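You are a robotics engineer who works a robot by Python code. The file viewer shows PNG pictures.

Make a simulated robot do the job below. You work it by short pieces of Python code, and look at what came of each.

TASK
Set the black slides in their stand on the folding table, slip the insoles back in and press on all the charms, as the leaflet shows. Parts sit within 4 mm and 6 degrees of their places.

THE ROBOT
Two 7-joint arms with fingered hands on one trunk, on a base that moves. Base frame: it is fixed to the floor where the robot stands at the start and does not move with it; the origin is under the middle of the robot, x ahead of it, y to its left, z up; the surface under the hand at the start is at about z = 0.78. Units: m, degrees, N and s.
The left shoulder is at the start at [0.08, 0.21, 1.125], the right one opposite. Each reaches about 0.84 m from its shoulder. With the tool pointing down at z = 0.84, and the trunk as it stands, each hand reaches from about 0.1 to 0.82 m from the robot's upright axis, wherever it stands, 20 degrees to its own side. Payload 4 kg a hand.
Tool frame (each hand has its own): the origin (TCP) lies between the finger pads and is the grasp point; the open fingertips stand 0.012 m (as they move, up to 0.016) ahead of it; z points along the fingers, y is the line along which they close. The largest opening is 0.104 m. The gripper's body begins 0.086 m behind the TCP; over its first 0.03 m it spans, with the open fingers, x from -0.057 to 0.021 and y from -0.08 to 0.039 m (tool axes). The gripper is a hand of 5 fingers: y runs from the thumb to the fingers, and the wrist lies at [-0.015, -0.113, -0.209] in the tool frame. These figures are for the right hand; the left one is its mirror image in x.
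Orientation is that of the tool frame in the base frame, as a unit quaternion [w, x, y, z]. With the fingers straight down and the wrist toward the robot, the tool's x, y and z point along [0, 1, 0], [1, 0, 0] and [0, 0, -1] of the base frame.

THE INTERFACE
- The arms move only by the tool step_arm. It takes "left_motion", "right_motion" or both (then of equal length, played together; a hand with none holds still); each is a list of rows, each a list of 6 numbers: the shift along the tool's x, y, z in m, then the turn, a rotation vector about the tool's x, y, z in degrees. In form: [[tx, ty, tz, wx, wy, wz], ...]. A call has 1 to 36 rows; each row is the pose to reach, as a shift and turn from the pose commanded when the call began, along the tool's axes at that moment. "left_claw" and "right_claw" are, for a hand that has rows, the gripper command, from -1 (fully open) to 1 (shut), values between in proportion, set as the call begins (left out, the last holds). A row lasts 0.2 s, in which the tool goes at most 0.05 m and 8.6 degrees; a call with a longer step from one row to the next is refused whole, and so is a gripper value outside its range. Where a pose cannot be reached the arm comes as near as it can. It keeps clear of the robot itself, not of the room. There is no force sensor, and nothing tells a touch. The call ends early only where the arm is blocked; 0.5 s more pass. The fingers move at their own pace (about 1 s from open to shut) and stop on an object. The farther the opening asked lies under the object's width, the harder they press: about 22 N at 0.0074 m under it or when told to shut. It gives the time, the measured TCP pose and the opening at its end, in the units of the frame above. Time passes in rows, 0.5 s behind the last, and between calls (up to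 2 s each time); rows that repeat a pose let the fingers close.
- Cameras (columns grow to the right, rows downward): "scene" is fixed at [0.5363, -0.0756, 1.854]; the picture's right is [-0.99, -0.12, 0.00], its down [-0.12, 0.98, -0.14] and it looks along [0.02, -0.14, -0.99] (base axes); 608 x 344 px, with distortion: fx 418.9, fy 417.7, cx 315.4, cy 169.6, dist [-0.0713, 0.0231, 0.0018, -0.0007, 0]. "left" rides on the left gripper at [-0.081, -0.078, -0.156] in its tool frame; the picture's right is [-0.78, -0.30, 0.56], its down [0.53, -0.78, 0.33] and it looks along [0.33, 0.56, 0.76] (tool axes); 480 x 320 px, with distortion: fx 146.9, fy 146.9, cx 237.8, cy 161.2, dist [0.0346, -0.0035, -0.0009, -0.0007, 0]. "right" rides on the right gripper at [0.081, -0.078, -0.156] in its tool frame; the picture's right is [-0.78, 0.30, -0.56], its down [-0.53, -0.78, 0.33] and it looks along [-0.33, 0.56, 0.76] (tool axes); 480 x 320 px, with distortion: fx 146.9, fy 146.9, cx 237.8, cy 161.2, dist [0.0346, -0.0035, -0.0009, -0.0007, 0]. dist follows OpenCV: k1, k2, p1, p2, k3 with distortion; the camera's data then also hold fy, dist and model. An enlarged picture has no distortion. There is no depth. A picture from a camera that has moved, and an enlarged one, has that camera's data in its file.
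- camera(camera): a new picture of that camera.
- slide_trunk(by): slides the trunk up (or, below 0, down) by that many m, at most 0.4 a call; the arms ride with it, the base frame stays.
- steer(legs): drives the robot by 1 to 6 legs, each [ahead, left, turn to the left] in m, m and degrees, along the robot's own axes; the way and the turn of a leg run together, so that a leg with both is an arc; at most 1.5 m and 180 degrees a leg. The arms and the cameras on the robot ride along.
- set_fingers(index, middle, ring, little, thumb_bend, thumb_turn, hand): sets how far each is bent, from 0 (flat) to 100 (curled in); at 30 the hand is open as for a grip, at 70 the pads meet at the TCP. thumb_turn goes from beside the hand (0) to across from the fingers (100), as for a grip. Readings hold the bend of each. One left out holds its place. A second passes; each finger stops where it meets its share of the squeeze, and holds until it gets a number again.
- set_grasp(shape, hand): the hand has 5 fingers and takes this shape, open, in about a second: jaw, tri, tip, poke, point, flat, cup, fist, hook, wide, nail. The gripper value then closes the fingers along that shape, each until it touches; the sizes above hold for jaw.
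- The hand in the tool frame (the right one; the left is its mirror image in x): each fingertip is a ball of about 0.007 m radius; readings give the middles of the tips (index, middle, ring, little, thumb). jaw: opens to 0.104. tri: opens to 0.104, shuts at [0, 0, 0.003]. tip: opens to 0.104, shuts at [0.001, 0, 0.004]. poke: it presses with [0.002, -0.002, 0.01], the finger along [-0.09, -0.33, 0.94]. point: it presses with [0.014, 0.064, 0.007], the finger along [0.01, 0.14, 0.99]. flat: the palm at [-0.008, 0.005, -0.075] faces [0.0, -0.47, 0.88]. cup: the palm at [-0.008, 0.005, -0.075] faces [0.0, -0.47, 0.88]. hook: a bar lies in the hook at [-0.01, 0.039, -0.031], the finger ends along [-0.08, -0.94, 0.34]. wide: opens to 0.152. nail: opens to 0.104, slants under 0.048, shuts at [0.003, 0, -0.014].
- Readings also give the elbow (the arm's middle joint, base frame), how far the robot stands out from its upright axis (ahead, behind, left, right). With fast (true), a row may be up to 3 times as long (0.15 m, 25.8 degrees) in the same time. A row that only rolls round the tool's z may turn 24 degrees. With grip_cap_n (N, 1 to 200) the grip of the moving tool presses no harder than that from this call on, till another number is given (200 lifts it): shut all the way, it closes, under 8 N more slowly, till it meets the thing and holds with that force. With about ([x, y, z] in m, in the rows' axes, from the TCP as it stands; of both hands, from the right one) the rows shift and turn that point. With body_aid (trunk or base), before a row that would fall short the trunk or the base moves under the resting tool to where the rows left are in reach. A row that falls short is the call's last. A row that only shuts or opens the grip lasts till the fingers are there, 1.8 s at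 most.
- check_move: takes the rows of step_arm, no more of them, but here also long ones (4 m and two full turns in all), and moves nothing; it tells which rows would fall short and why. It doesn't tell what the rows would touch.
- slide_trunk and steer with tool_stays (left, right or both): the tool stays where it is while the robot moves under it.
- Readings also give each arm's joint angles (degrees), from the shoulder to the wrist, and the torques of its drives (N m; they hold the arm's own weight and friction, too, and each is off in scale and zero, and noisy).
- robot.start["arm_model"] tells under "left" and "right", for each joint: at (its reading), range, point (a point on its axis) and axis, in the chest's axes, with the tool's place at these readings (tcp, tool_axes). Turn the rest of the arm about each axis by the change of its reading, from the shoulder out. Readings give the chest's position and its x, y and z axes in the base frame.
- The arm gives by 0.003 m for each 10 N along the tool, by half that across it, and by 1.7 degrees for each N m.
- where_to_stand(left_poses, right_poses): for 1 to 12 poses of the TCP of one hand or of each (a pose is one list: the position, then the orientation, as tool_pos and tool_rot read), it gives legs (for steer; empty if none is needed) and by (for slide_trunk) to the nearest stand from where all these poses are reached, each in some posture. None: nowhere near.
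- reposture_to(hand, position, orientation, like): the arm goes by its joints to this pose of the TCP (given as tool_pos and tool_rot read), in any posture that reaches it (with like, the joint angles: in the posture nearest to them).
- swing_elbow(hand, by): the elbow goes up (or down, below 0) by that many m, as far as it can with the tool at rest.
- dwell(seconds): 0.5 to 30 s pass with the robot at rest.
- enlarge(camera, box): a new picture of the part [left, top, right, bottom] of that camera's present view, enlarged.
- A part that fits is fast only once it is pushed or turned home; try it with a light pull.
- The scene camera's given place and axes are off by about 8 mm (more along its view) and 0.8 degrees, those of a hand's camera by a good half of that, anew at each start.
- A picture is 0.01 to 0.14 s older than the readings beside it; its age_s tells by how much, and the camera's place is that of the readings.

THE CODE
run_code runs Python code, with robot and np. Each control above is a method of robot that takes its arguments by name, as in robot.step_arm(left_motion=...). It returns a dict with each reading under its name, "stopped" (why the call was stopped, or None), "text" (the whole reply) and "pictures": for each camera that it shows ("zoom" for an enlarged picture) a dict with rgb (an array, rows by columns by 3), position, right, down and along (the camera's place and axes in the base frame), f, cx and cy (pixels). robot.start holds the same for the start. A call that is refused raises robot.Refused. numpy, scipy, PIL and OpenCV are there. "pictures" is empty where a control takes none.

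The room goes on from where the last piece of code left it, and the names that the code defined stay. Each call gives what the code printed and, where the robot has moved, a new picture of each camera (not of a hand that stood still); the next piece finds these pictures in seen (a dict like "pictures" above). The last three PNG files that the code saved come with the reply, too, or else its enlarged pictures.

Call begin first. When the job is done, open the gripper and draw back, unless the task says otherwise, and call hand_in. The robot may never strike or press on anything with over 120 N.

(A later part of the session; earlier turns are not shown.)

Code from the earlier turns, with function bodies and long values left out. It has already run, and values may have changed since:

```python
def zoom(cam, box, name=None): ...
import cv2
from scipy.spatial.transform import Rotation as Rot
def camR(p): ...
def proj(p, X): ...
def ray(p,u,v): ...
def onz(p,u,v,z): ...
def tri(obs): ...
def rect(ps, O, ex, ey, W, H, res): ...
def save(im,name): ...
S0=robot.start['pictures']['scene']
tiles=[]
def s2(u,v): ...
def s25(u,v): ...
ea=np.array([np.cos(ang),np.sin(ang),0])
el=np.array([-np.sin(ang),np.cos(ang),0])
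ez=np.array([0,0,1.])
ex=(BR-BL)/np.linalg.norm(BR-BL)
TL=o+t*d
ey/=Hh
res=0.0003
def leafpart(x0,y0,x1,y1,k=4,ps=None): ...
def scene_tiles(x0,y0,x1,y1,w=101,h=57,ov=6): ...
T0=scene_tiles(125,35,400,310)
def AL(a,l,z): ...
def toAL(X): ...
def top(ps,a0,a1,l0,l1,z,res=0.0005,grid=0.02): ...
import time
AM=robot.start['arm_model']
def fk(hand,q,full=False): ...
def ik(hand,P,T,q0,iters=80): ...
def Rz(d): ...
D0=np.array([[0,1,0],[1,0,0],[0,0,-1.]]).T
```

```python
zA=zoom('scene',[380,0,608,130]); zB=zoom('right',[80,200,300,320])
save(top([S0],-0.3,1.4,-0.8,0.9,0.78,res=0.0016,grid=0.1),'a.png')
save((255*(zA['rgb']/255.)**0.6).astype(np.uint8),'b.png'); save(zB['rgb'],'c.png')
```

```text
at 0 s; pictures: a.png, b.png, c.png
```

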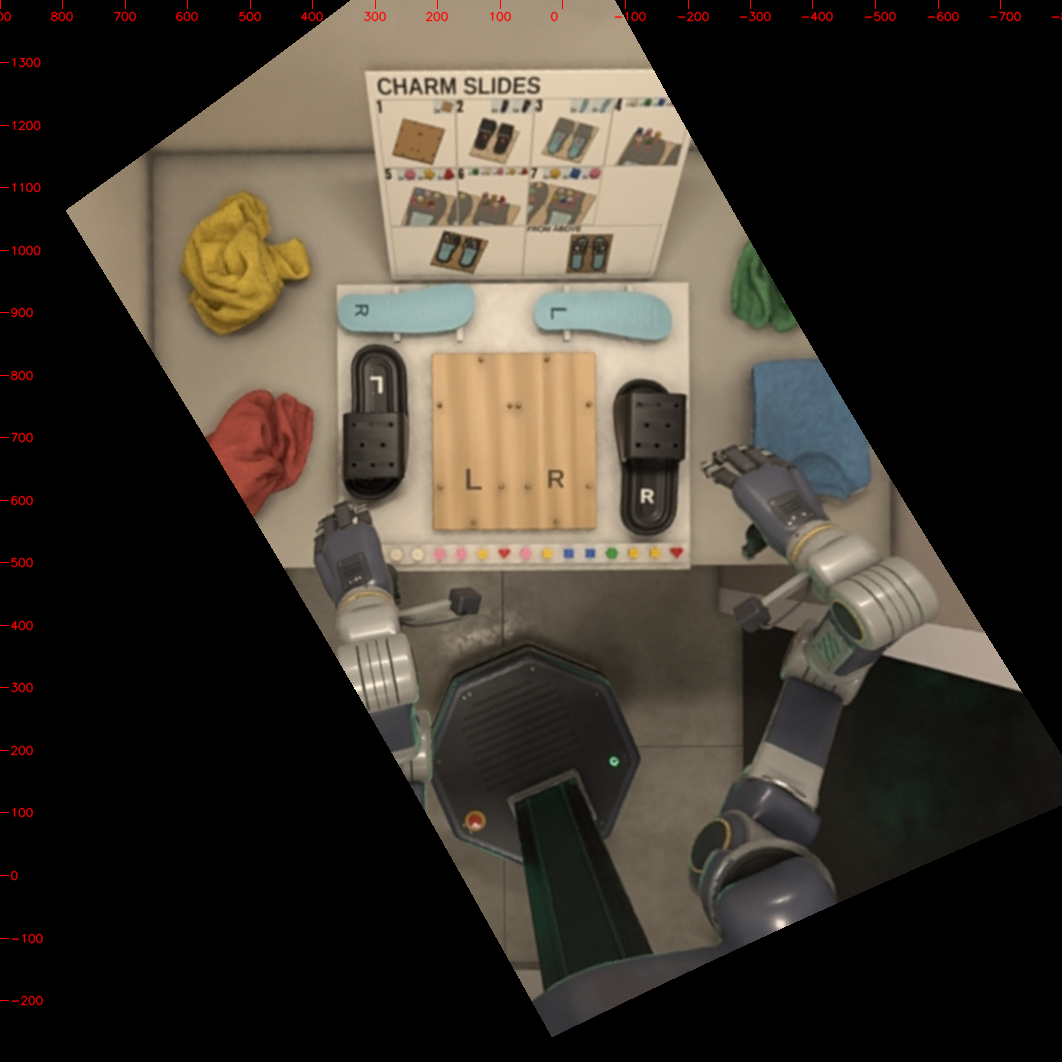

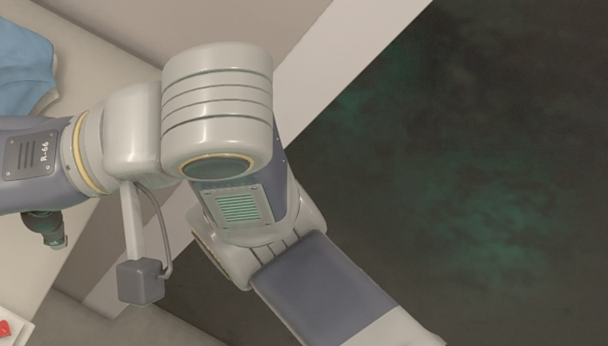

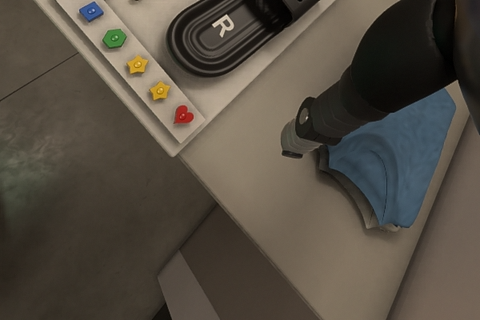

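```python
ST=dict(robot.start)
LOG=[]
def upd(r):
    global ST
    for k,v in r.items():
        if k not in('pictures','text'): ST[k]=v
    if r.get('stopped'): print('STOPPED:',r['stopped'])
    return r
def qR(q): return Rot.from_quat([q[1],q[2],q[3],q[0]]).as_matrix()
def Rq(R): q=Rot.from_matrix(R).as_quat(); return [float(q[3]),float(q[0]),float(q[1]),float(q[2])]
def meas(h): return np.array(ST[h+'_tool_pos'],float), qR(ST[h+'_tool_rot'])
TB=np.array([ea,el,ez]).T   # table->base
CMD={h:meas(h) for h in('left','right')}
def resync(h=None):
    for hh in ([h] if h else ['left','right']): CMD[hh]=meas(hh)
def ori(yaw=0,pitch=0,roll=0):
    # yaw about vertical (table frame); pitch about tool x, roll about tool y
    return TB@Rz(yaw)@D0@Rot.from_euler('x',pitch,degrees=True).as_matrix()@Rot.from_euler('y',roll,degrees=True).as_matrix()
def rows_to(h,way,step=0.03,rstep=7.0,hold=0):
    P0,T0_=CMD[h]; rows=[]; Pp,Tp=P0,T0_
    for P,T in way:
        rv=Rot.from_matrix(Tp.T@T).as_rotvec()
        n=max(1,int(np.ceil(max(np.linalg.norm(P-Pp)/step,np.degrees(np.linalg.norm(rv))/rstep)-1e-6)))
        for i in range(1,n+1):
            Pi=Pp+(P-Pp)*i/n; Ti=Tp@Rot.from_rotvec(rv*i/n).as_matrix()
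            rows.append((Pi,Ti))
        Pp,Tp=P,T
    rows+= [rows[-1]]*hold
    return rows
def rel(h,poses):
    P0,T0_=CMD[h]
    return [[float(x) for x in np.r_[T0_.T@(P-P0),np.degrees(Rot.from_matrix(T0_.T@T).as_rotvec())]] for P,T in poses]
def show(h):
    P,T=meas(h); Pc,Tc=CMD[h]
    print(h,'AL',toAL(P)*1000,'err',np.round(toAL(P-Pc)*1000,1),'rot err',np.round(TB.T@np.degrees(Rot.from_matrix(T@Tc.T).as_rotvec()),2),'open',ST[h+'_opening'],'q',ST[h+'_joint angles'])
def path(h,way,step=0.03,rstep=7.0,hold=0,claw=None,quiet=False,**kw):
    poses=rows_to(h,way,step,rstep,hold)
    while poses:
        ch,poses=poses[:36],poses[36:]
        a={h+'_motion':rel(h,ch)}
        if claw is not None: a[h+'_claw']=float(claw)
        r=upd(robot.step_arm(**a,**kw))
        CMD[h]=ch[-1]
        P,T=meas(h)
        LOG.append((h,CMD[h],(P,T)))
        if r.get('stopped') or np.linalg.norm(P-CMD[h][0])>0.012:
            print(r['text']); show(h); raise RuntimeError('move fell short')
    if not quiet: show(h)
    return r
def go(h,a=None,l=None,z=None,T=None,**kw):
    c=toAL(CMD[h][0])
    P=AL(c[0] if a is None else a,c[1] if l is None else l,c[2] if z is None else z)
    return path(h,[(P,CMD[h][1] if T is None else T)],**kw)
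def by(h,da=0,dl=0,dz=0,**kw):
    return path(h,[(CMD[h][0]+AL(da,dl,dz),CMD[h][1])],**kw)
def check(h,way):
    r=robot.check_move(**{h+'_motion':rel(h,way)}); return r['text']
def base():
    x,y,hd=ST['robot x, y, heading']; c=toAL([x,y,0]); return c[0],c[1],hd+23.5
r=path('right',[(np.array([0.45,-0.25,1.03]),D0)])
print(r['text']); print(r['pictures'].keys())
r=path('left',[(np.array([0.45,0.2,1.03]),D0)])
```

```text
right AL [ 511.4631  -48.257  1029.    ] err [-0.9  1.6 -1. ] rot err [ 0.15  0.06 -0.  ] open 0.1033 q [60.9, 81.2, -54.2, 116.3, 68.2, -100.9, 42.8]
clock: 2.1
left_tool_pos: [0.574, 0.0415, 1.0271]
left_tool_rot: [-0.002, 0.708, 0.707, 0.0]
left_opening: 0.1037
left_shape: jaw
left_bend: [30.0, 30.0, 30.0, 30.0, 30.0, 97.0]
left_fingertips: [[-0.0057, 0.0575, 0.0024], [0.0117, 0.0591, 0.0042], [0.0278, 0.0597, -0.0009], [0.0429, 0.057, -0.0187], [-0.0001, -0.0591, 0.0019]]
left_joint angles: [-19.8, 64.5, -3.6, 82.9, -10.9, -112.2, 15.0]
left_joint torques: [0.23, 12.49, 0.14, 3.25, -0.35, 0.71, -0.03]
left_elbow: [0.3265, 0.1239, 0.9744]
right_tool_pos: [0.4498, -0.2482, 1.029]
right_tool_rot: [-0.001, 0.707, 0.707, 0.001]
right_opening: 0.1033
right_shape: jaw
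right_bend: [30.0, 30.0, 30.0, 30.0, 30.0, 97.0]
right_fingertips: [[0.0058, 0.0576, 0.003], [-0.0108, 0.0584, 0.0041], [-0.028, 0.0586, -0.0003], [-0.0431, 0.0568, -0.0187], [0.0, -0.0589, 0.0021]]
right_joint angles: [60.9, 81.2, -54.2, 116.3, 68.2, -100.9, 42.8]
right_joint torques: [0.16, 10.31, 4.44, -1.07, -0.75, 0.54, -0.04]
right_elbow: [0.2108, -0.4766, 1.0639]
right joints allow a turn about the tool's z of: [40.0, -130.0]
trunk travel left (down, up): [-0.5, 0.34]
robot x, y, heading: [-0.0005, 0.0013, -0.0]
stands out: [0.65, 0.27, 0.291, 0.553]
chest position: [0.0037, -0.001, 1.1234]
chest axes: [[1.0, 0.0, -0.0027], [0.0, 1.0, 0.0011], [0.0027, -0.0011, 1.0]]
dict_keys([])
left AL [ 331.5078  360.5963 1029.5   ] err [-1.4 -2.3 -0.5] rot err [-0.08 -0.21 -0.  ] open 0.1037 q [-41.9, 73.5, 46.7, 117.6, -54.9, -115.6, -46.9]
at 5 s; pictures: scene, right, left
```

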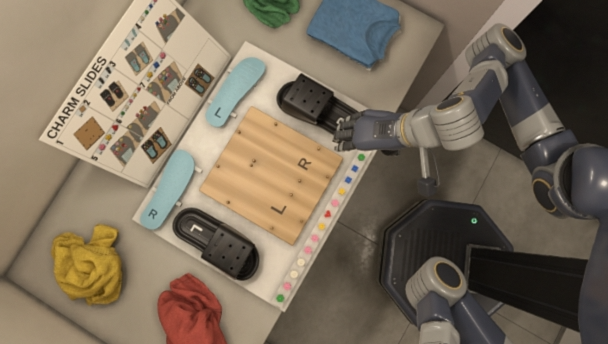

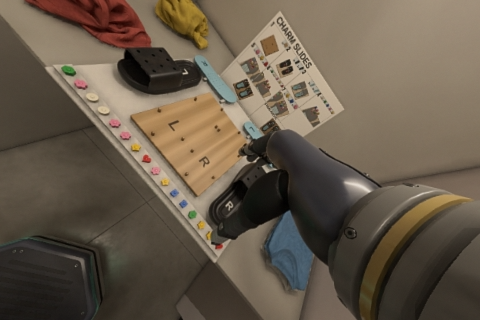

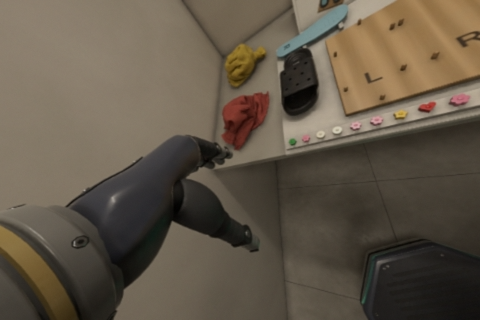

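```python
r=upd(robot.slide_trunk(by=0.12,tool_stays='both')); print(r['text'])
show('left');show('right')
T1=scene_tiles(125,35,400,310)
```

```text
clock: 6.9
left_tool_pos: [0.448, 0.1987, 1.0294]
left_tool_rot: [0.002, 0.707, 0.707, -0.001]
left_opening: 0.1037
left_shape: jaw
left_bend: [30.0, 30.0, 30.0, 30.0, 30.0, 97.0]
left_fingertips: [[-0.0057, 0.0575, 0.0024], [0.0117, 0.0591, 0.0042], [0.0278, 0.0597, -0.0009], [0.0429, 0.057, -0.0187], [-0.0001, -0.0591, 0.0019]]
left_joint angles: [-52.9, 53.9, 67.5, 122.8, -36.0, -100.4, -42.5]
left_joint torques: [0.4, 7.98, -2.96, 2.12, 0.37, 0.51, -0.08]
left_elbow: [0.2109, 0.0103, 1.0586]
right_tool_pos: [0.449, -0.2475, 1.0286]
right_tool_rot: [-0.001, 0.707, 0.707, 0.001]
right_opening: 0.1033
right_shape: jaw
right_bend: [30.0, 30.0, 30.0, 30.0, 30.0, 97.0]
right_fingertips: [[0.0058, 0.0576, 0.003], [-0.0108, 0.0584, 0.0041], [-0.028, 0.0586, -0.0003], [-0.0431, 0.0568, -0.0187], [0.0, -0.0589, 0.0021]]
right_joint angles: [69.2, 63.8, -74.7, 121.3, 48.5, -87.6, 39.6]
right_joint torques: [-0.1, 9.49, 4.77, 1.81, -0.6, 0.57, -0.03]
right_elbow: [0.1568, -0.4651, 1.1035]
trunk travel left (down, up): [-0.62, 0.22]
robot x, y, heading: [-0.0005, 0.0013, -0.0]
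stands out: [0.525, 0.27, 0.299, 0.545]
chest position: [0.0027, -0.0014, 1.2421]
chest axes: [[1.0, 0.0, -0.0022], [0.0, 1.0, 0.0011], [0.0022, -0.0011, 1.0]]
left AL [ 331.6115  360.8594 1029.4   ] err [-1.3 -2.  -0.6] rot err [-0.19 -0.17 -0.  ] open 0.1037 q [-52.9, 53.9, 67.5, 122.8, -36.0, -100.4, -42.5]
right AL [ 510.4504  -47.934  1028.6   ] err [-1.9  1.9 -1.4] rot err [ 0.15  0.06 -0.  ] open 0.1033 q [69.2, 63.8, -74.7, 121.3, 48.5, -87.6, 39.6]
at 7 s; pictures: scene, 053_zoom.png, 054_zoom.png, 055_zoom.png
```

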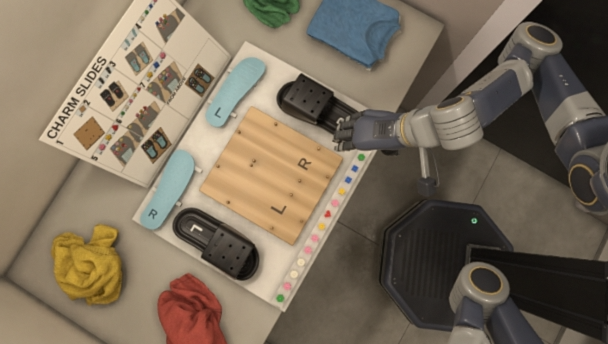

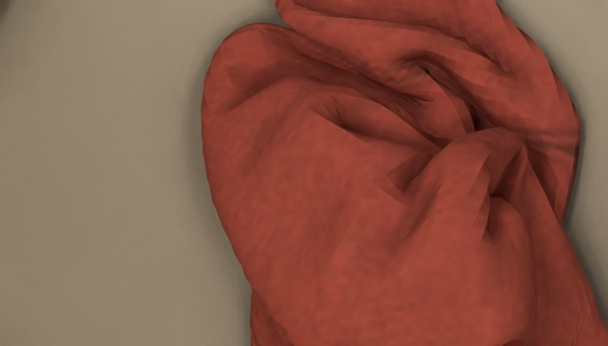

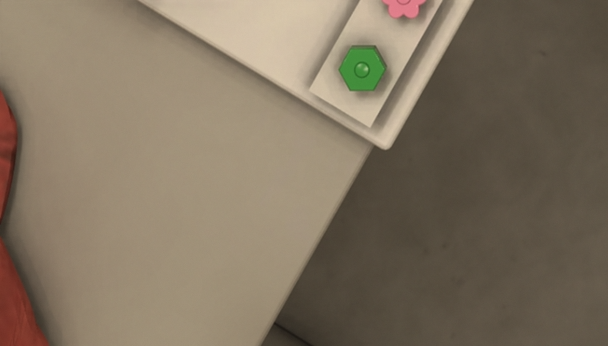

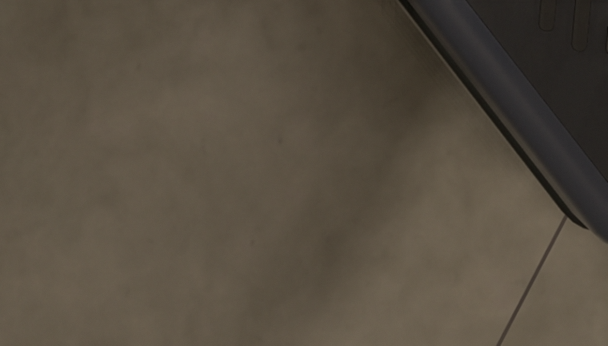

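```python
r=upd(robot.swing_elbow(hand='right',by=-0.08)); print(ST['right_elbow'],ST['stands out'],ST['right_joint angles'])
def drive(a,l,hd,**kw):
    x,y,h0=ST['robot x, y, heading']; tgt=AL(a,l,0); d=Rz(-h0)@np.array([tgt[0]-x,tgt[1]-y,0])
    legs=[]
    if np.linalg.norm(d)>0.003: legs.append([float(d[0]),float(d[1]),0.])
    if abs(hd-23.5-h0)>0.3: legs.append([0.,0.,float(hd-23.5-h0)])
    r=upd(robot.steer(legs=legs,**kw)); resync(); print('base',base()); return r
r=drive(0.14,0.09,0); print(r['text'])
```

```text
[0.1699, -0.3957, 1.0245] [0.525, 0.27, 0.3, 0.468] [59.5, 44.8, -57.8, 121.4, 35.5, -100.9, 24.5]
base (np.float64(0.1389657728988022), np.float64(0.08942977112035196), 0.0)
clock: 11.1
left_tool_pos: [0.655, 0.029, 1.0306]
left_tool_rot: [0.002, 0.837, 0.547, -0.002]
left_opening: 0.1037
left_shape: jaw
left_bend: [30.0, 30.0, 30.0, 30.0, 30.0, 97.0]
left_fingertips: [[-0.0057, 0.0575, 0.0024], [0.0117, 0.0591, 0.0042], [0.0278, 0.0597, -0.0009], [0.0429, 0.057, -0.0187], [-0.0001, -0.0591, 0.0019]]
left_joint angles: [-53.2, 53.5, 68.1, 122.8, -35.6, -100.0, -42.4]
left_joint torques: [-0.57, 7.37, -2.7, 2.21, 0.46, 0.53, -0.06]
left_elbow: [0.3605, -0.0465, 1.0611]
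right_tool_pos: [0.4772, -0.3806, 1.0302]
right_tool_rot: [-0.002, 0.837, 0.548, 0.001]
right_opening: 0.104
right_shape: jaw
right_bend: [30.0, 30.0, 30.0, 30.0, 30.0, 97.0]
right_fingertips: [[0.0058, 0.0576, 0.003], [-0.0108, 0.0584, 0.0041], [-0.028, 0.0586, -0.0003], [-0.0431, 0.0568, -0.0187], [0.0, -0.0589, 0.0021]]
right_joint angles: [59.4, 44.9, -57.9, 121.4, 35.5, -100.9, 24.6]
right_joint torques: [1.05, 8.84, 3.39, 2.2, -0.51, 0.81, -0.15]
right_elbow: [0.1608, -0.4045, 1.026]
trunk travel left (down, up): [-0.62, 0.22]
robot x, y, heading: [0.1631, 0.0266, -23.5]
stands out: [0.525, 0.27, 0.3, 0.468]
chest position: [0.1676, 0.0231, 1.2445]
chest axes: [[0.9164, -0.4002, -0.0023], [0.4002, 0.9164, 0.0005], [0.0019, -0.0014, 1.0]]
at 11 s; pictures: scene, right, left
```

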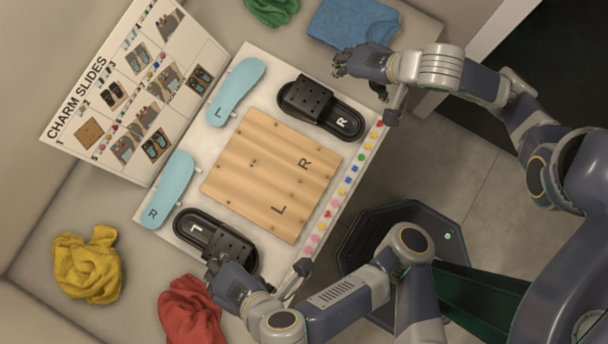

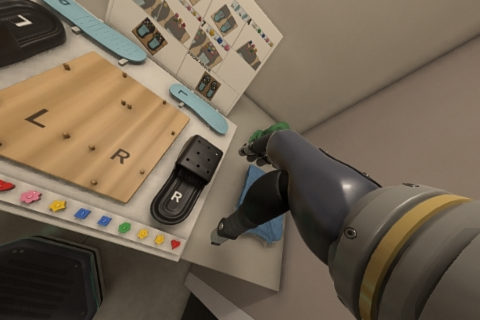

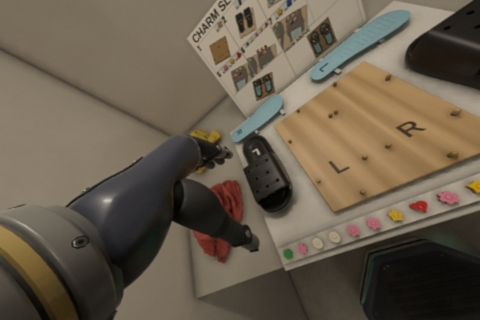

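```python
def mosaic_pt(x,y,z):  # pixel in first mosaic -> 3D at height z along scene ray
    X=AL(1.0-y*0.0005,0.40-x*0.0005,0.80); o=np.array(S0['position']); return o+(X-o)*(z-o[2])/(X[2]-o[2])
LM={'sL':(514,740,.797,.024),'sR':(772,738,.797,.024),'iR':(163,208,.80,.018),'iL':(780,218,.80,.018),'fL':(208,442,.803,.016),'fR':(1058,792,.803,.015)}
for i,xy in enumerate([(136,569),(196,568),(254,568),(163,632),(229,631),(137,695),(196,694),(255,694)]): LM['hL%d'%i]=xy+(.855,.008)
for i,xy in enumerate([(1033,506),(1091,507),(1151,508),(1058,570),(1123,571),(1030,632),(1089,633),(1148,634)]): LM['hR%d'%i]=xy+(.855,.008)
LX={k:mosaic_pt(*v[:3]) for k,v in LM.items()}
def zoomat(cam,p,X,w=84):
    u,v=proj(p,X); H,W=p['rgb'].shape[:2]; h=w*H/W
    x0=np.clip(u-w/2,0,W-w); y0=np.clip(v-h/2,0,H-h)
    return zoom(cam,[int(x0),int(y0),int(x0+w),int(y0+h)])
def inside(p,X,m=0.02):
    H,W=p['rgb'].shape[:2]
    uv=proj(p,np.array([X+d*m for d in (ea+el,ea-el,-ea+el,-ea-el)]))
    return bool((uv>=2).all() and (uv[:,0]<W-2).all() and (uv[:,1]<H-2).all())
VIEWS=[]
def grab(h,pts=None,w=110):
    p=robot.camera(camera=h)['pictures'][h]; zs=[]
    for X in (pts if pts is not None else LX.values()):
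        if inside(p,X,0.012) and not any(inside(z,X,0.025) for z in zs): zs.append(zoomat(h,p,X,w))
    v=dict(h=h,p=p,zs=zs,pose=meas(h),cmd=CMD[h]); VIEWS.append(v); return v
t0=time.time()
grab('right');grab('left'); print(time.time()-t0)
for (a,l,z,yaw) in [(0.62,-0.2,0.95,0),(0.72,-0.12,0.97,0),(0.66,-0.02,0.97,45),(0.62,0.0,0.97,90),(0.70,-0.12,0.96,90),(0.6,-0.18,1.0,30)]:
    go('right',a,l,z,ori(yaw)); grab('right'); print(ST['right_elbow'],ST['stands out'])
print(time.time()-t0)
ims=[v['p']['rgb'] for v in VIEWS[2:8]]
save(np.vstack([np.hstack(ims[:3]),np.hstack(ims[3:])]),'a.png')
```

```text
6.75656795501709
right AL [ 620.8973 -200.8786  949.5   ] err [ 0.9 -0.9 -0.5] rot err [-0.19  0.13 -0.07] open 0.104 q [68.8, 34.6, -65.0, 110.2, 29.1, -84.3, 10.6]
[0.1272, -0.36, 0.9935] [0.555, 0.27, 0.3, 0.437]
right AL [ 720.3656 -121.426   969.    ] err [ 0.4 -1.4 -1. ] rot err [-0.19  0.13 -0.07] open 0.104 q [40.4, 49.7, -58.6, 91.8, 28.2, -81.8, 26.7]
[0.2377, -0.4087, 1.0414] [0.655, 0.27, 0.3, 0.442]
right AL [660.3268 -20.7132 969.4   ] err [ 0.3 -0.7 -0.6] rot err [-0.11  0.02  0.01] open 0.104 q [40.0, 49.4, -62.2, 95.7, 53.2, -78.2, -8.9]
[0.2372, -0.4023, 1.0419] [0.6, 0.27, 0.3, 0.442]
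right AL [621.4226  -1.2085 968.6   ] err [ 1.4 -1.2 -1.4] rot err [-0.09 -0.14  0.32] open 0.104 q [35.9, 55.8, -62.2, 84.6, 81.0, -87.5, -52.9]
[0.262, -0.4149, 1.0717] [0.544, 0.27, 0.3, 0.444]
right AL [ 701.2148 -122.7741  959.4   ] err [ 1.2 -2.8 -0.6] rot err [-0.    0.    0.18] open 0.104 q [36.4, 64.7, -56.7, 56.2, 86.7, -93.0, -77.5]
[0.273, -0.4405, 1.1077] [0.623, 0.27, 0.3, 0.456]
right AL [ 601.1878 -180.879   999.9   ] err [ 1.2 -0.9 -0.1] rot err [ 0.15 -0.29 -0.01] open 0.104 q [69.7, 46.0, -60.3, 109.3, 58.6, -88.1, -13.0]
[0.1247, -0.4083, 1.0301] [0.54, 0.27, 0.3, 0.483]
42.41660141944885
at 21 s; pictures: scene, right, a.png
```

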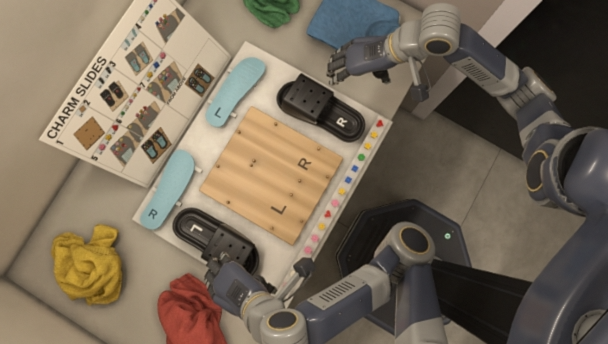

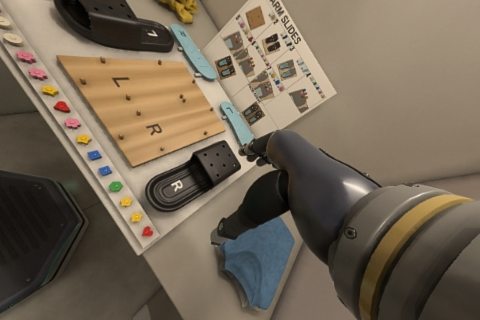

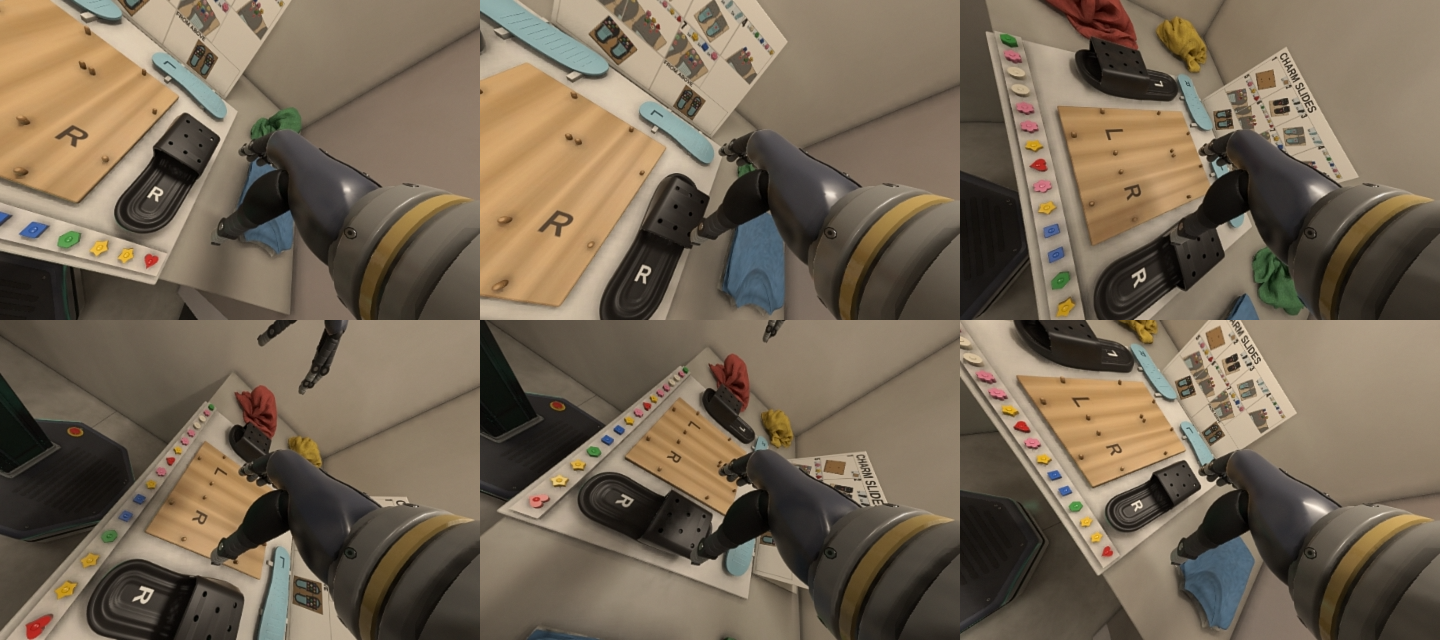

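```python
print(ST['left_elbow'],ST['left_joint angles'])
for (a,l,z,yaw) in [(0.62,0.37,0.96,0),(0.72,0.30,0.97,0),(0.66,0.22,0.97,-45),(0.62,0.2,0.97,-90),(0.70,0.30,0.97,-90),(0.6,0.36,1.0,-30)]:
    go('left',a,l,z,ori(yaw)); grab('left'); print(toAL(ST['left_elbow']),ST['stands out'])
ims=[v['p']['rgb'] for v in VIEWS[8:14]]
save(np.vstack([np.hstack(ims[:3]),np.hstack(ims[3:])]),'a.png')
```

```text
[0.3597, -0.0472, 1.0608] [-53.1, 53.6, 67.9, 122.8, -35.7, -100.1, -42.4]
left AL [620.891  369.4193 960.5   ] err [ 0.9 -0.6  0.5] rot err [-0.22 -0.13 -0.17] open 0.1037 q [-38.9, 47.9, 77.5, 111.2, -20.4, -91.9, -52.2]
[0.3749 0.146  1.0423] [0.555, 0.27, 0.346, 0.483]
left AL [721.1684 300.0515 969.2   ] err [ 1.2  0.1 -0.8] rot err [-0.25  0.03 -0.01] open 0.1037 q [-39.8, 55.9, 68.1, 91.7, -31.5, -79.5, -37.1]
[0.3963 0.1274 1.0715] [0.656, 0.27, 0.3, 0.483]
left AL [660.2849 219.3837 969.3   ] err [ 0.3 -0.6 -0.7] rot err [ 0.45 -0.25  0.29] open 0.1037 q [-41.9, 51.7, 66.2, 96.2, -13.2, -103.1, -70.7]
[0.3801 0.1327 1.0506] [0.6, 0.27, 0.3, 0.483]
left AL [620.8435 198.7446 969.3   ] err [ 0.8 -1.3 -0.7] rot err [-0.18 -0.27 -0.15] open 0.1037 q [-40.7, 74.7, 87.0, 84.7, -45.2, -115.7, -126.4]
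[0.4272 0.0961 1.1667] [0.543, 0.27, 0.299, 0.483]
left AL [699.5575 299.5964 969.5   ] err [-0.4 -0.4 -0.5] rot err [ 0.02 -0.11  0.07] open 0.1037 q [-15.2, 84.7, 95.5, 57.0, -60.4, -107.2, -129.7]
[0.5013 0.202  1.2161] [0.623, 0.27, 0.387, 0.484]
left AL [599.4598 359.7736 999.6   ] err [-0.5 -0.2 -0.4] rot err [-0.25 -0.07  0.22] open 0.1037 q [-28.9, 90.8, 99.6, 108.8, -52.9, -94.3, -111.4]
[0.4777 0.135  1.2598] [0.541, 0.27, 0.388, 0.481]
at 32 s; pictures: scene, left, a.png
```

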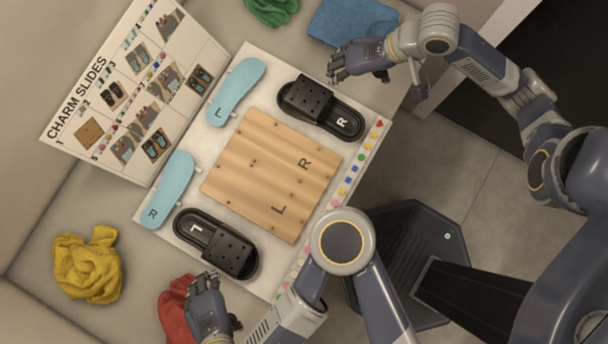

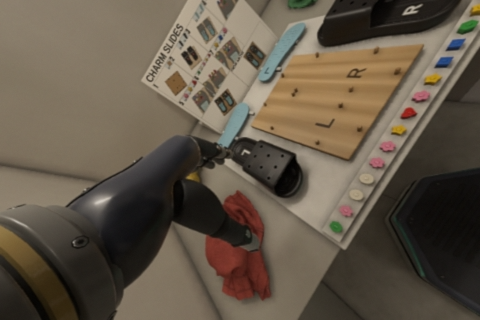

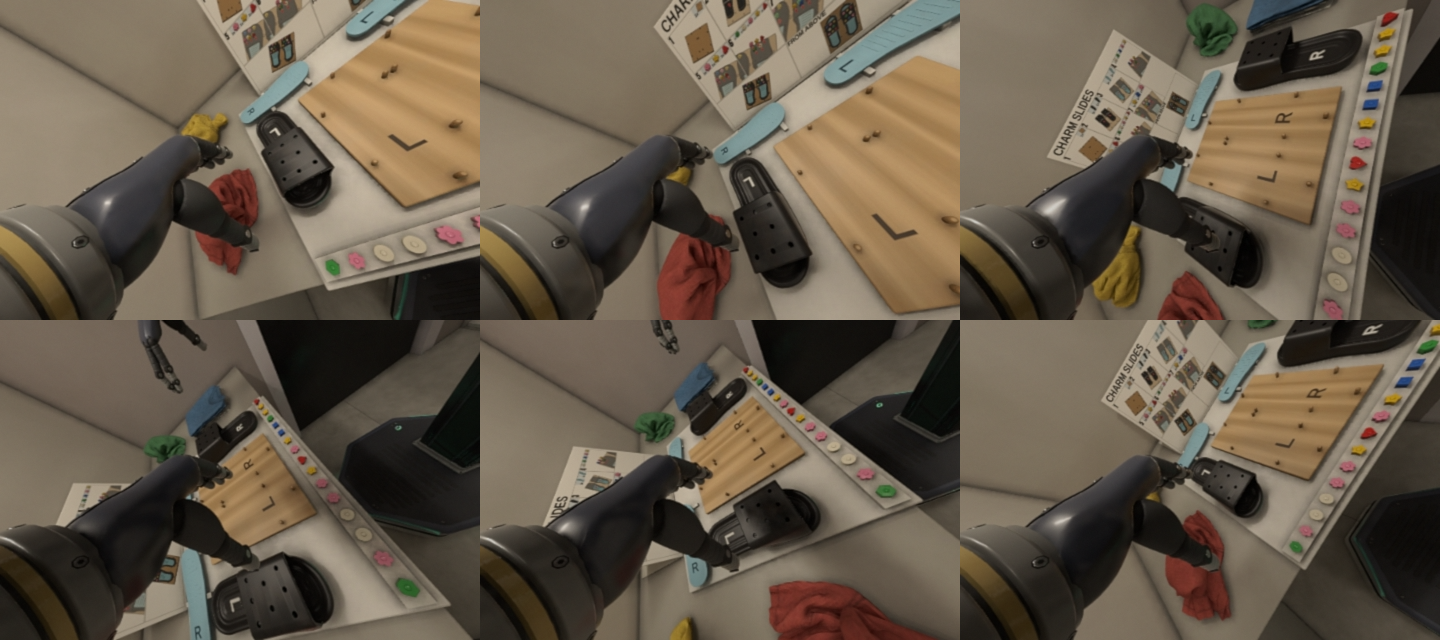

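```python
from scipy.optimize import least_squares
CAL={k:np.zeros(6) for k in('scene','left','right')}
def fix(p,cam,dv=None):
    q=dict(p); R=camR(p).T; U,_,Vt=np.linalg.svd(R); R=U@Vt; c=CAL[cam]
    pos=np.array(p['position'],float)+R@c[:3]; R=R@Rot.from_rotvec(c[3:]).as_matrix()
    if dv is not None: pos=pos+dv[:3]; R=Rot.from_rotvec(dv[3:]).as_matrix()@R
    q['position']=pos;q['right'],q['down'],q['along']=R.T
    return q
def patch(ps,X,half,res=0.0004):
    n=int(round(half/res)); return rect(ps,X+(ea+el)*n*res,-el,-ea,2*n+1,2*n+1,res)
def gray(im): return cv2.cvtColor(im,cv2.COLOR_RGB2GRAY).astype(np.float32)
def match(tm,im):
    s=cv2.matchTemplate(im,tm,cv2.TM_CCOEFF_NORMED); _,mx,_,(x,y)=cv2.minMaxLoc(s)
    if x in(0,s.shape[1]-1) or y in(0,s.shape[0]-1): return None,0
    dx=(s[y,x-1]-s[y,x+1])/(2*(s[y,x-1]-2*s[y,x]+s[y,x+1])); dy=(s[y-1,x]-s[y+1,x])/(2*(s[y-1,x]-2*s[y,x]+s[y+1,x]))
    return np.array([x+dx-(s.shape[1]-1)/2,y+dy-(s.shape[0]-1)/2]),mx
def camdir(p,X):
    c=camR(p)@(X-p['position']); return c/np.linalg.norm(c)
def observe(keys,search,thr=0.7):
    obs=[]
    Ts=[fix(t,'scene') for t in T0]
    for k in keys:
        X=LX[k]; half=LM[k][3]; tm=patch(Ts,X,half)
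        obs.append((-1,k,camdir(Ts[0],X),1.0))
        for i,v in enumerate(VIEWS):
            zs=[fix(z,v['h'],v.get('dv')) for z in v['zs']]; zs=[z for z in zs if inside(z,X,half*0.8)]
            if not zs: continue
            if (X-zs[0]['position'])[2]/np.linalg.norm(X-zs[0]['position'])>-0.45: continue
            d,sc=match(gray(tm),gray(patch([fix(v['p'],v['h'],v.get('dv'))]+zs,X,half+search)))
            if d is not None and sc>thr: obs.append((i,k,camdir(zs[0],X-el*d[0]*0.0004-ea*d[1]*0.0004),sc))
    return obs
def ba(obs,sig_v=(0.0006,0.0015)):
    keys=sorted({o[1] for o in obs}); cams=['scene','left','right']; nv=len(VIEWS)
    x0=np.r_[np.concatenate([CAL[c] for c in cams]),np.concatenate([v.get('dv',np.zeros(6)) for v in VIEWS]),np.concatenate([LX[k] for k in keys])]
    def unpack(x):
        for i,c in enumerate(cams): CAL[c]=x[6*i:6*i+6].copy()
        for i,v in enumerate(VIEWS): v['dv']=x[18+6*i:24+6*i].copy()
        for i,k in enumerate(keys): LX[k]=x[18+6*nv+3*i:21+6*nv+3*i].copy()
    def f(x):
        unpack(x); ps=[fix(v['p'],v['h'],v['dv']) for v in VIEWS]+[fix(S0,'scene')]; r=[]
        for i,k,d,sc in obs:
            p=ps[i]; c=camR(p)@(LX[k]-p['position']); r.append(np.cross(c,d)/(0.00015 if i<0 else 0.0003))
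        r=np.concatenate(r)
        pr=[CAL['scene']/np.array([.008,.008,.015,.014,.014,.014])]+[CAL[c]/np.array([.005]*3+[.008]*3) for c in cams[1:]]+[v['dv']/np.array([sig_v[0]]*3+[sig_v[1]]*3) for v in VIEWS]
        return np.r_[r,np.concatenate(pr)]
    s=least_squares(f,x0,loss='soft_l1',x_scale=0.001,max_nfev=40); r=f(s.x)
    e=np.linalg.norm(r[:3*len(obs)].reshape(-1,3),axis=1)*0.3
    print('n',len(obs),'median mm',np.median(e),'max',e.max()); 
    for c in cams: print(c,CAL[c][:3]*1000,np.degrees(CAL[c][3:]))
    return e,s
letters=['sL','sR','iR','iL','fL','fR']
obs=observe(letters,0.025); print([(o[0],o[1],round(float(o[3]),2)) for o in obs])
e,s=ba(obs)
for k in letters: print(k,toAL(LX[k])*1000)
```

```text
[(-1, 'sL', 1.0), (0, 'sL', 1.0), (1, 'sL', 0.98), (4, 'sL', 0.99), (5, 'sL', 0.99), (6, 'sL', 0.99), (7, 'sL', 1.0), (8, 'sL', 0.97), (9, 'sL', 0.97), (10, 'sL', 0.97), (11, 'sL', 0.97), (12, 'sL', 0.98), (13, 'sL', 0.98), (-1, 'sR', 1.0), (0, 'sR', 0.99), (1, 'sR', 0.96), (2, 'sR', 0.98), (3, 'sR', 0.97), (4, 'sR', 0.97), (5, 'sR', 0.98), (6, 'sR', 0.99), (7, 'sR', 0.99), (10, 'sR', 0.96), (11, 'sR', 0.97), (12, 'sR', 0.96), (13, 'sR', 0.97), (-1, 'iR', 1.0), (1, 'iR', 0.96), (4, 'iR', 0.97), (6, 'iR', 0.96), (7, 'iR', 0.97), (8, 'iR', 0.96), (9, 'iR', 0.96), (12, 'iR', 0.87), (-1, 'iL', 1.0), (0, 'iL', 0.98), (1, 'iL', 0.97), (2, 'iL', 0.99), (3, 'iL', 0.99), (5, 'iL', 0.98), (7, 'iL', 0.98), (8, 'iL', 0.97), (9, 'iL', 0.98), (10, 'iL', 0.97), (13, 'iL', 0.97), (-1, 'fL', 1.0), (0, 'fL', 0.97), (1, 'fL', 0.94), (4, 'fL', 0.96), (6, 'fL', 0.94), (7, 'fL', 0.96), (8, 'fL', 0.94), (9, 'fL', 0.96), (11, 'fL', 0.95), (12, 'fL', 0.88), (13, 'fL', 0.93), (-1, 'fR', 1.0), (0, 'fR', 0.98), (2, 'fR', 0.98), (3, 'fR', 0.98), (4, 'fR', 0.97), (5, 'fR', 0.97), (6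, 'fR', 0.97), (7, 'fR', 0.96), (10, 'fR', 0.95), (11, 'fR', 0.93), (12, 'fR', 0.92), (13, 'fR', 0.96)]
n 68 median mm 0.09913402799963969 max 0.765967785516627
scene [ -1.416    4.2532 -13.932 ] [ 0.0865  0.2414 -0.2517]
left [ 4.7594 -3.245   2.8949] [-0.1956 -0.0877 -0.2032]
right [ 3.391   4.1486 -2.453 ] [ 0.5927 -0.0434  0.5686]
sL [624.8667 145.6201 805.8219]
sR [626.8086  15.6052 805.8383]
iR [890.4941 322.2674 809.5317]
iL [887.3711  13.1469 808.7591]
fL [773.0995 298.917  811.7445]
fR [ 599.7987 -127.4527  810.7457]
at 32 s; pictures: none, as the robot has not moved
```

```python
def scene_pt(x,y,z):
    X=AL(1.0-y*0.0005,0.40-x*0.0005,0.80); u,v=proj(S0,X); return onz(fix(S0,'scene'),u,v,z)
holes=[k for k in LM if k[0]=='h']
for z in (0.845,0.855,0.865,0.875):
    for k in holes: LX[k]=scene_pt(*LM[k][:2],z)
    o=observe(['hL3','hR3','hL6','hR6'],0.004,0.6); print(z,len(o))
```

```text
0.845 11
0.855 29
0.865 36
0.875 11
at 32 s; pictures: none, as the robot has not moved
```

```python
for k in holes: LX[k]=scene_pt(*LM[k][:2],0.861)
for it in range(2):
    obs=observe(letters,0.005,0.85)+observe(holes,0.005,0.8)
    e,s=ba(obs)
for k in LX: print(k,toAL(LX[k])*1000, sum(o[1]==k for o in obs))
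for v in VIEWS: print(v['h'],v['dv'][:3]*1000,np.degrees(v['dv'][3:]), (v['pose'][0]-v['cmd'][0])*1000)
def FT(ts): return [fix(t,'scene') for t in ts]
save(top(FT([S0]+T0+T1[12:]),0.46,0.96,-0.22,0.38,0.806),'a.png')
```

```text
n 193 median mm 0.046516601426211626 max 0.23495806145476794
scene [  0.7447   0.4461 -13.6551] [-0.112   0.1324 -0.246 ]
left [ 4.8694 -3.2922  2.7999] [-0.208  -0.0956 -0.2199]
right [ 3.31    3.909  -2.1546] [ 0.5534 -0.043   0.5544]
n 194 median mm 0.04590743640874108 max 0.24372949131715882
scene [  0.7332   0.4261 -13.673 ] [-0.1131  0.1328 -0.2469]
left [ 4.8685 -3.2948  2.8075] [-0.2093 -0.0962 -0.2191]
right [ 3.313   3.9223 -2.1477] [ 0.5555 -0.0439  0.5564]
sL [624.7554 145.463  805.8287] 13
sR [626.7921  15.543  805.8167] 13
iR [890.9451 322.4654 808.8709] 8
iL [887.2043  13.1013 808.7287] 11
fL [773.505  298.9107 811.0334] 11
fR [ 599.7995 -127.6248  810.881 ] 12
hL0 [700.4927 325.9404 861.5404] 3
hL1 [753.0176 340.7155 572.9588] 1
hL2 [701.2056 269.6004 861.4874] 11
hL3 [670.5076 312.9683 861.6645] 8
hL4 [671.0726 281.543  861.6337] 11
hL5 [640.484  325.1954 861.6338] 10
hL6 [641.0446 297.1382 861.6137] 11
hL7 [641.11   269.151  861.5853] 12
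hR0 [ 732.2678 -101.7971  860.9637] 4
hR1 [ 1780.4973 -1494.3176 -4121.5781] 1
hR2 [ 731.3595 -158.0064  861.4025] 6
hR3 [ 701.7943 -113.7099  861.4914] 10
hR4 [ 701.3812 -144.6534  861.5195] 9
hR5 [ 672.2091 -100.5975  861.4419] 11
hR6 [ 671.759  -128.7806  861.524 ] 11
hR7 [ 671.3908 -156.8652  861.4712] 7
right [-0.0735  0.4811 -0.0198] [0.0875 0.0268 0.0796] [0. 0. 0.]
left [-0.6257  0.3346 -0.9981] [0.0071 0.0931 0.0187] [0. 0. 0.]
right [-0.8571 -0.2403  0.0067] [-0.0302  0.0124 -0.0628] [ 0.4726 -1.1636 -0.5   ]
right [ 0.4413 -0.153   0.3936] [-0.0129 -0.0436 -0.0286] [-0.2334 -1.4535 -1.    ]
right [-0.1427 -0.0375  0.0003] [-0.0274  0.0217  0.0811] [ 0.0153 -0.7844 -0.6   ]
right [ 0.3975  0.6575 -0.274 ] [ 0.0177 -0.0236 -0.0305] [ 0.8228 -1.6756 -1.4   ]
right [-0.0759 -1.1125  0.0137] [-0.0029 -0.0088 -0.0708] [ 0.0078 -3.0284 -0.6   ]
right [ 0.2656  0.3756 -0.0508] [ 0.0387 -0.0205  0.0487] [ 0.7388 -1.2797 -0.1   ]
left [-0.5665 -0.4378 -0.1923] [-0.0151  0.0467 -0.0499] [ 0.5856 -0.8878  0.5   ]
left [0.4891 0.2484 0.0568] [ 0.038  -0.0111 -0.0055] [ 1.092  -0.4187 -0.8   ]
left [-0.1856 -0.3044 -0.2792] [-0.0153  0.0224  0.054 ] [ 0.0156 -0.6788 -0.7   ]
left [ 0.2198 -0.1384  0.6265] [-0.0463 -0.0208  0.0329] [ 0.2729 -1.4876 -0.7   ]
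left [-0.1921  0.2442 -0.0186] [ 0.0242  0.0262 -0.0022] [-0.5668 -0.1937 -0.5   ]
left [ 0.77   -0.2027  0.6268] [-0.0396 -0.1321 -0.037 ] [-0.5857  0.0078 -0.4   ]
at 32 s; pictures: a.png
```

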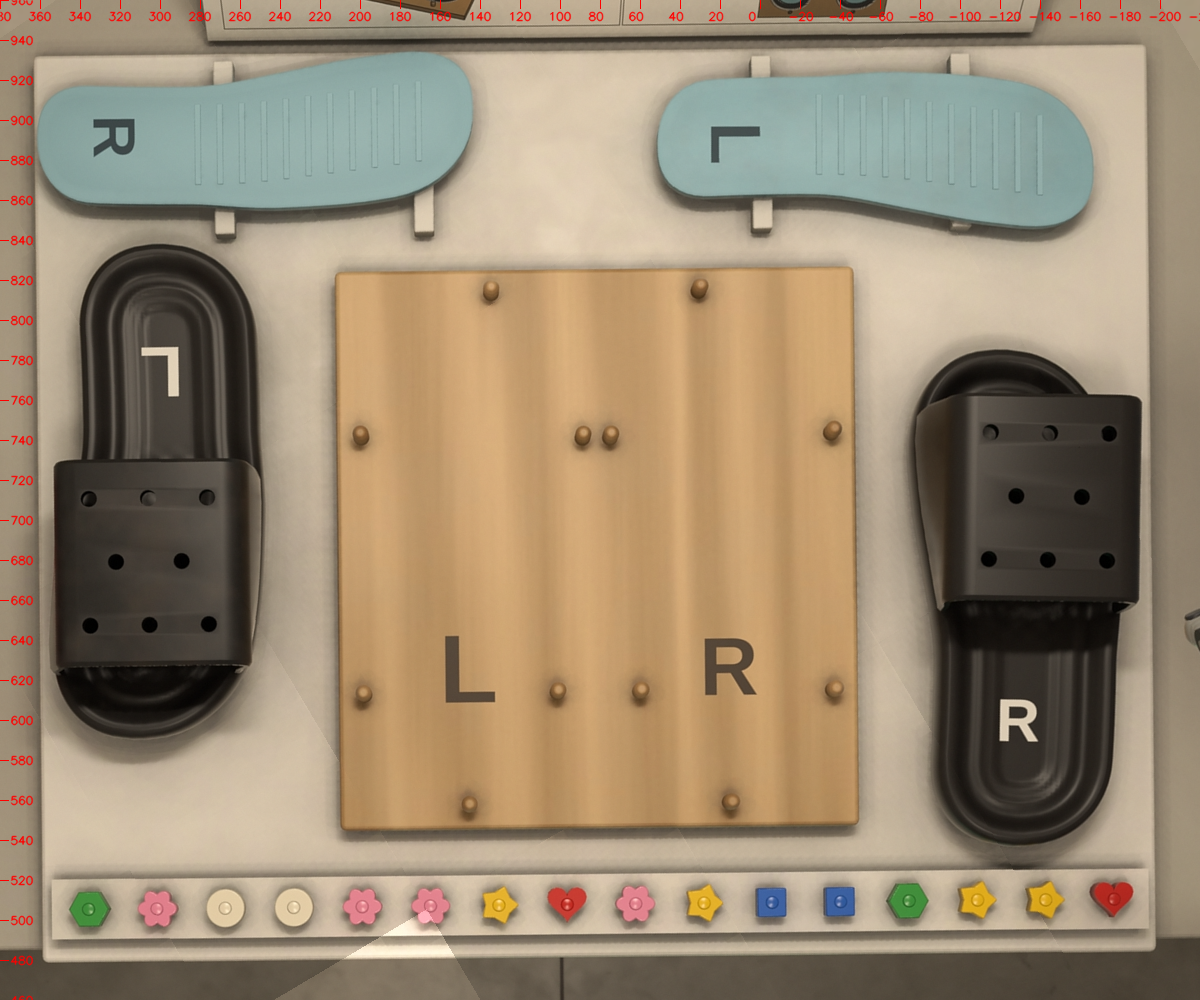

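```python
def VP(v): return [fix(p,v['h'],v.get('dv')) for p in [v['p']]+v['zs']]
def lookat(ps,X,half=0.08,W=640,H=420,gam=1.0):
    # virtual upright camera looking at X, with the same centre as ps
    o=np.array(ps[0]['position']); d=X-o; dist=np.linalg.norm(d); d/=dist
    rt=np.cross(d,ez); rt/=np.linalg.norm(rt); dn=np.cross(d,rt); res=2*half/W
    im=rect(ps,X-rt*res*W/2-dn*res*H/2,rt,dn,W,H,res)
    if gam!=1: im=(255*(im/255.)**gam).astype(np.uint8)
    return dict(rgb=im,position=o,right=rt,down=dn,along=d,f=dist/res,cx=W/2,cy=H/2)
def grid(ims,n): 
    ims=[i['rgb'] if isinstance(i,dict) else i for i in ims]
    while len(ims)%n: ims.append(np.zeros_like(ims[0]))
    return np.vstack([np.hstack(ims[i:i+n]) for i in range(0,len(ims),n)])
XL=AL(0.70,0.297,0.83); XR=AL(0.68,-0.128,0.83)
A=[lookat(VP(VIEWS[4]),XL,0.14,gam=0.6),lookat(VP(VIEWS[10]),XR,0.14,gam=0.6),lookat(VP(VIEWS[2]),XR,0.12,gam=0.6),lookat(VP(VIEWS[8]),XL,0.12,gam=0.6),lookat(VP(VIEWS[6]),XR,0.14,gam=0.6),lookat(VP(VIEWS[13]),XL,0.14,gam=0.6)]
save(grid(A,2),'a.png')
```

```text
at 32 s; pictures: a.png
```

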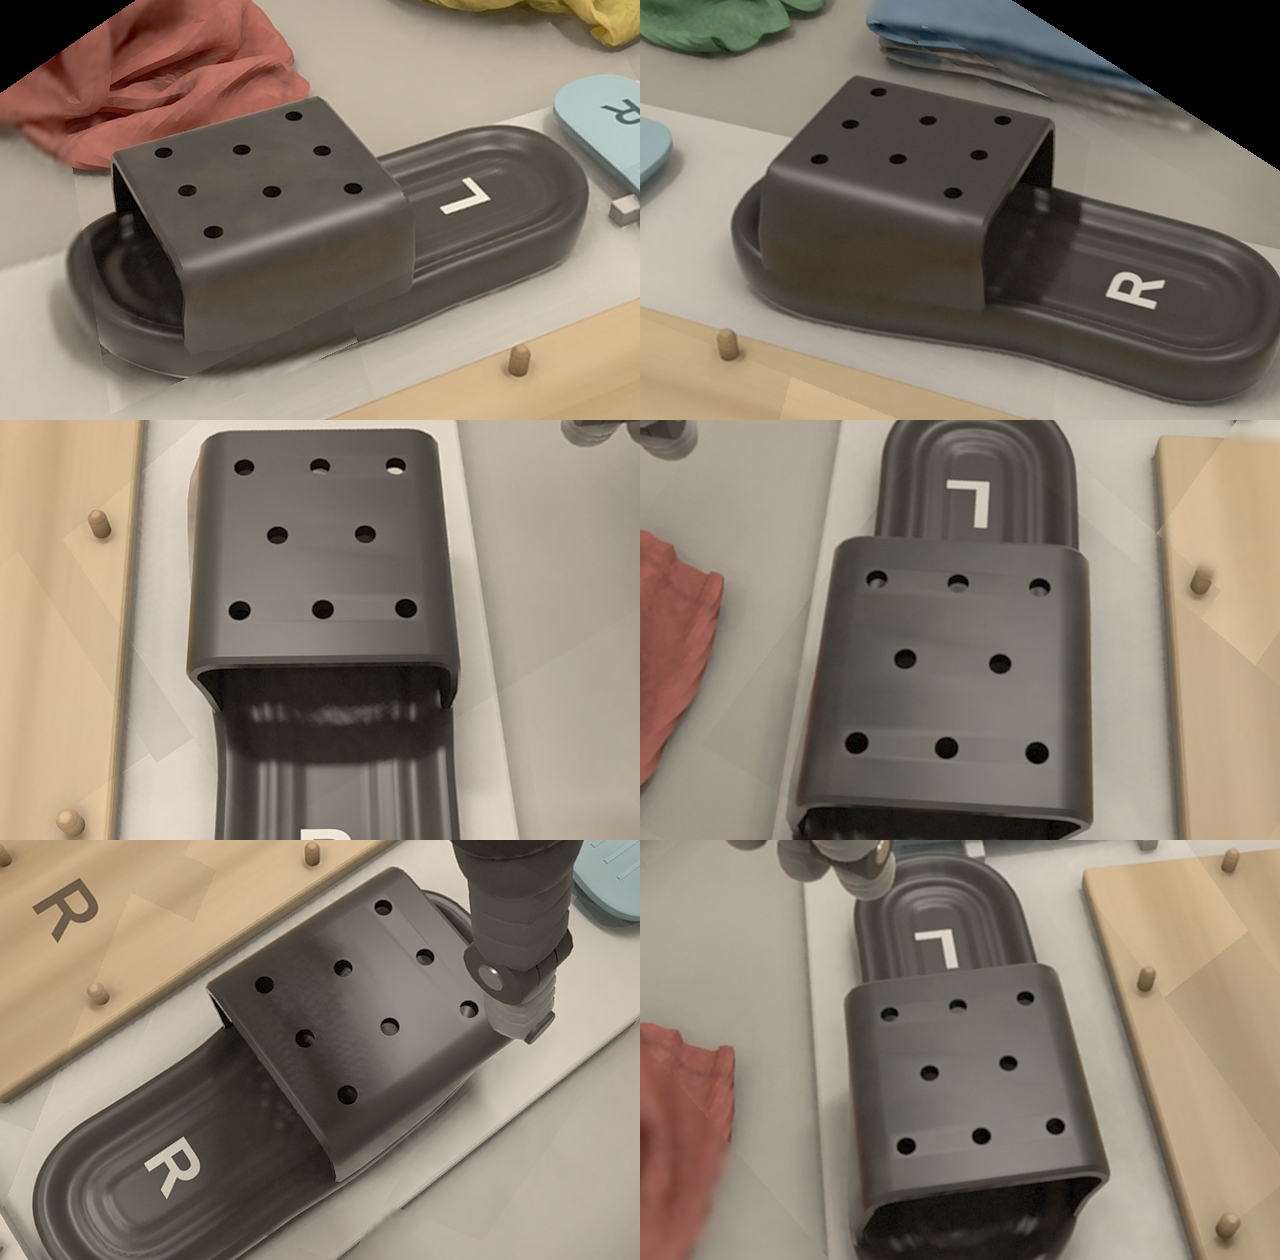

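```python
def snap(h,X,half=0.05,**kw):
    p=fix(robot.camera(camera=h)['pictures'][h],h)
    uv=proj(p,np.array([X+d*half for d in (ea+el,ea-el,-ea+el,-ea-el,ez,-ez)]))
    H,W=p['rgb'].shape[:2]
    w=max(np.ptp(uv[:,0]),np.ptp(uv[:,1])*W/H)*0.95; w=min(max(w,W/6),W)
    z=fix(zoomat(h,p,X,w),h)
    return [p,z]
B=[lookat(snap('right',AL(0.509,0.10,0.81),0.04),AL(0.509,0.10,0.81),0.04),
   lookat(snap('left',AL(0.509,0.10,0.81),0.04),AL(0.509,0.10,0.81),0.04),
   lookat(snap('right',AL(0.53,0.21,0.80),0.05),AL(0.53,0.21,0.80),0.05),
   lookat(snap('left',AL(0.53,0.21,0.80),0.05),AL(0.53,0.21,0.80),0.05),
   lookat(snap('right',AL(0.86,0.0,0.80),0.06),AL(0.86,0.0,0.80),0.06),
   lookat(snap('left',AL(0.86,0.0,0.80),0.06),AL(0.86,0.0,0.80),0.06)]
save(grid(B,2),'a.png')
```

```text
at 32 s; pictures: a.png
```

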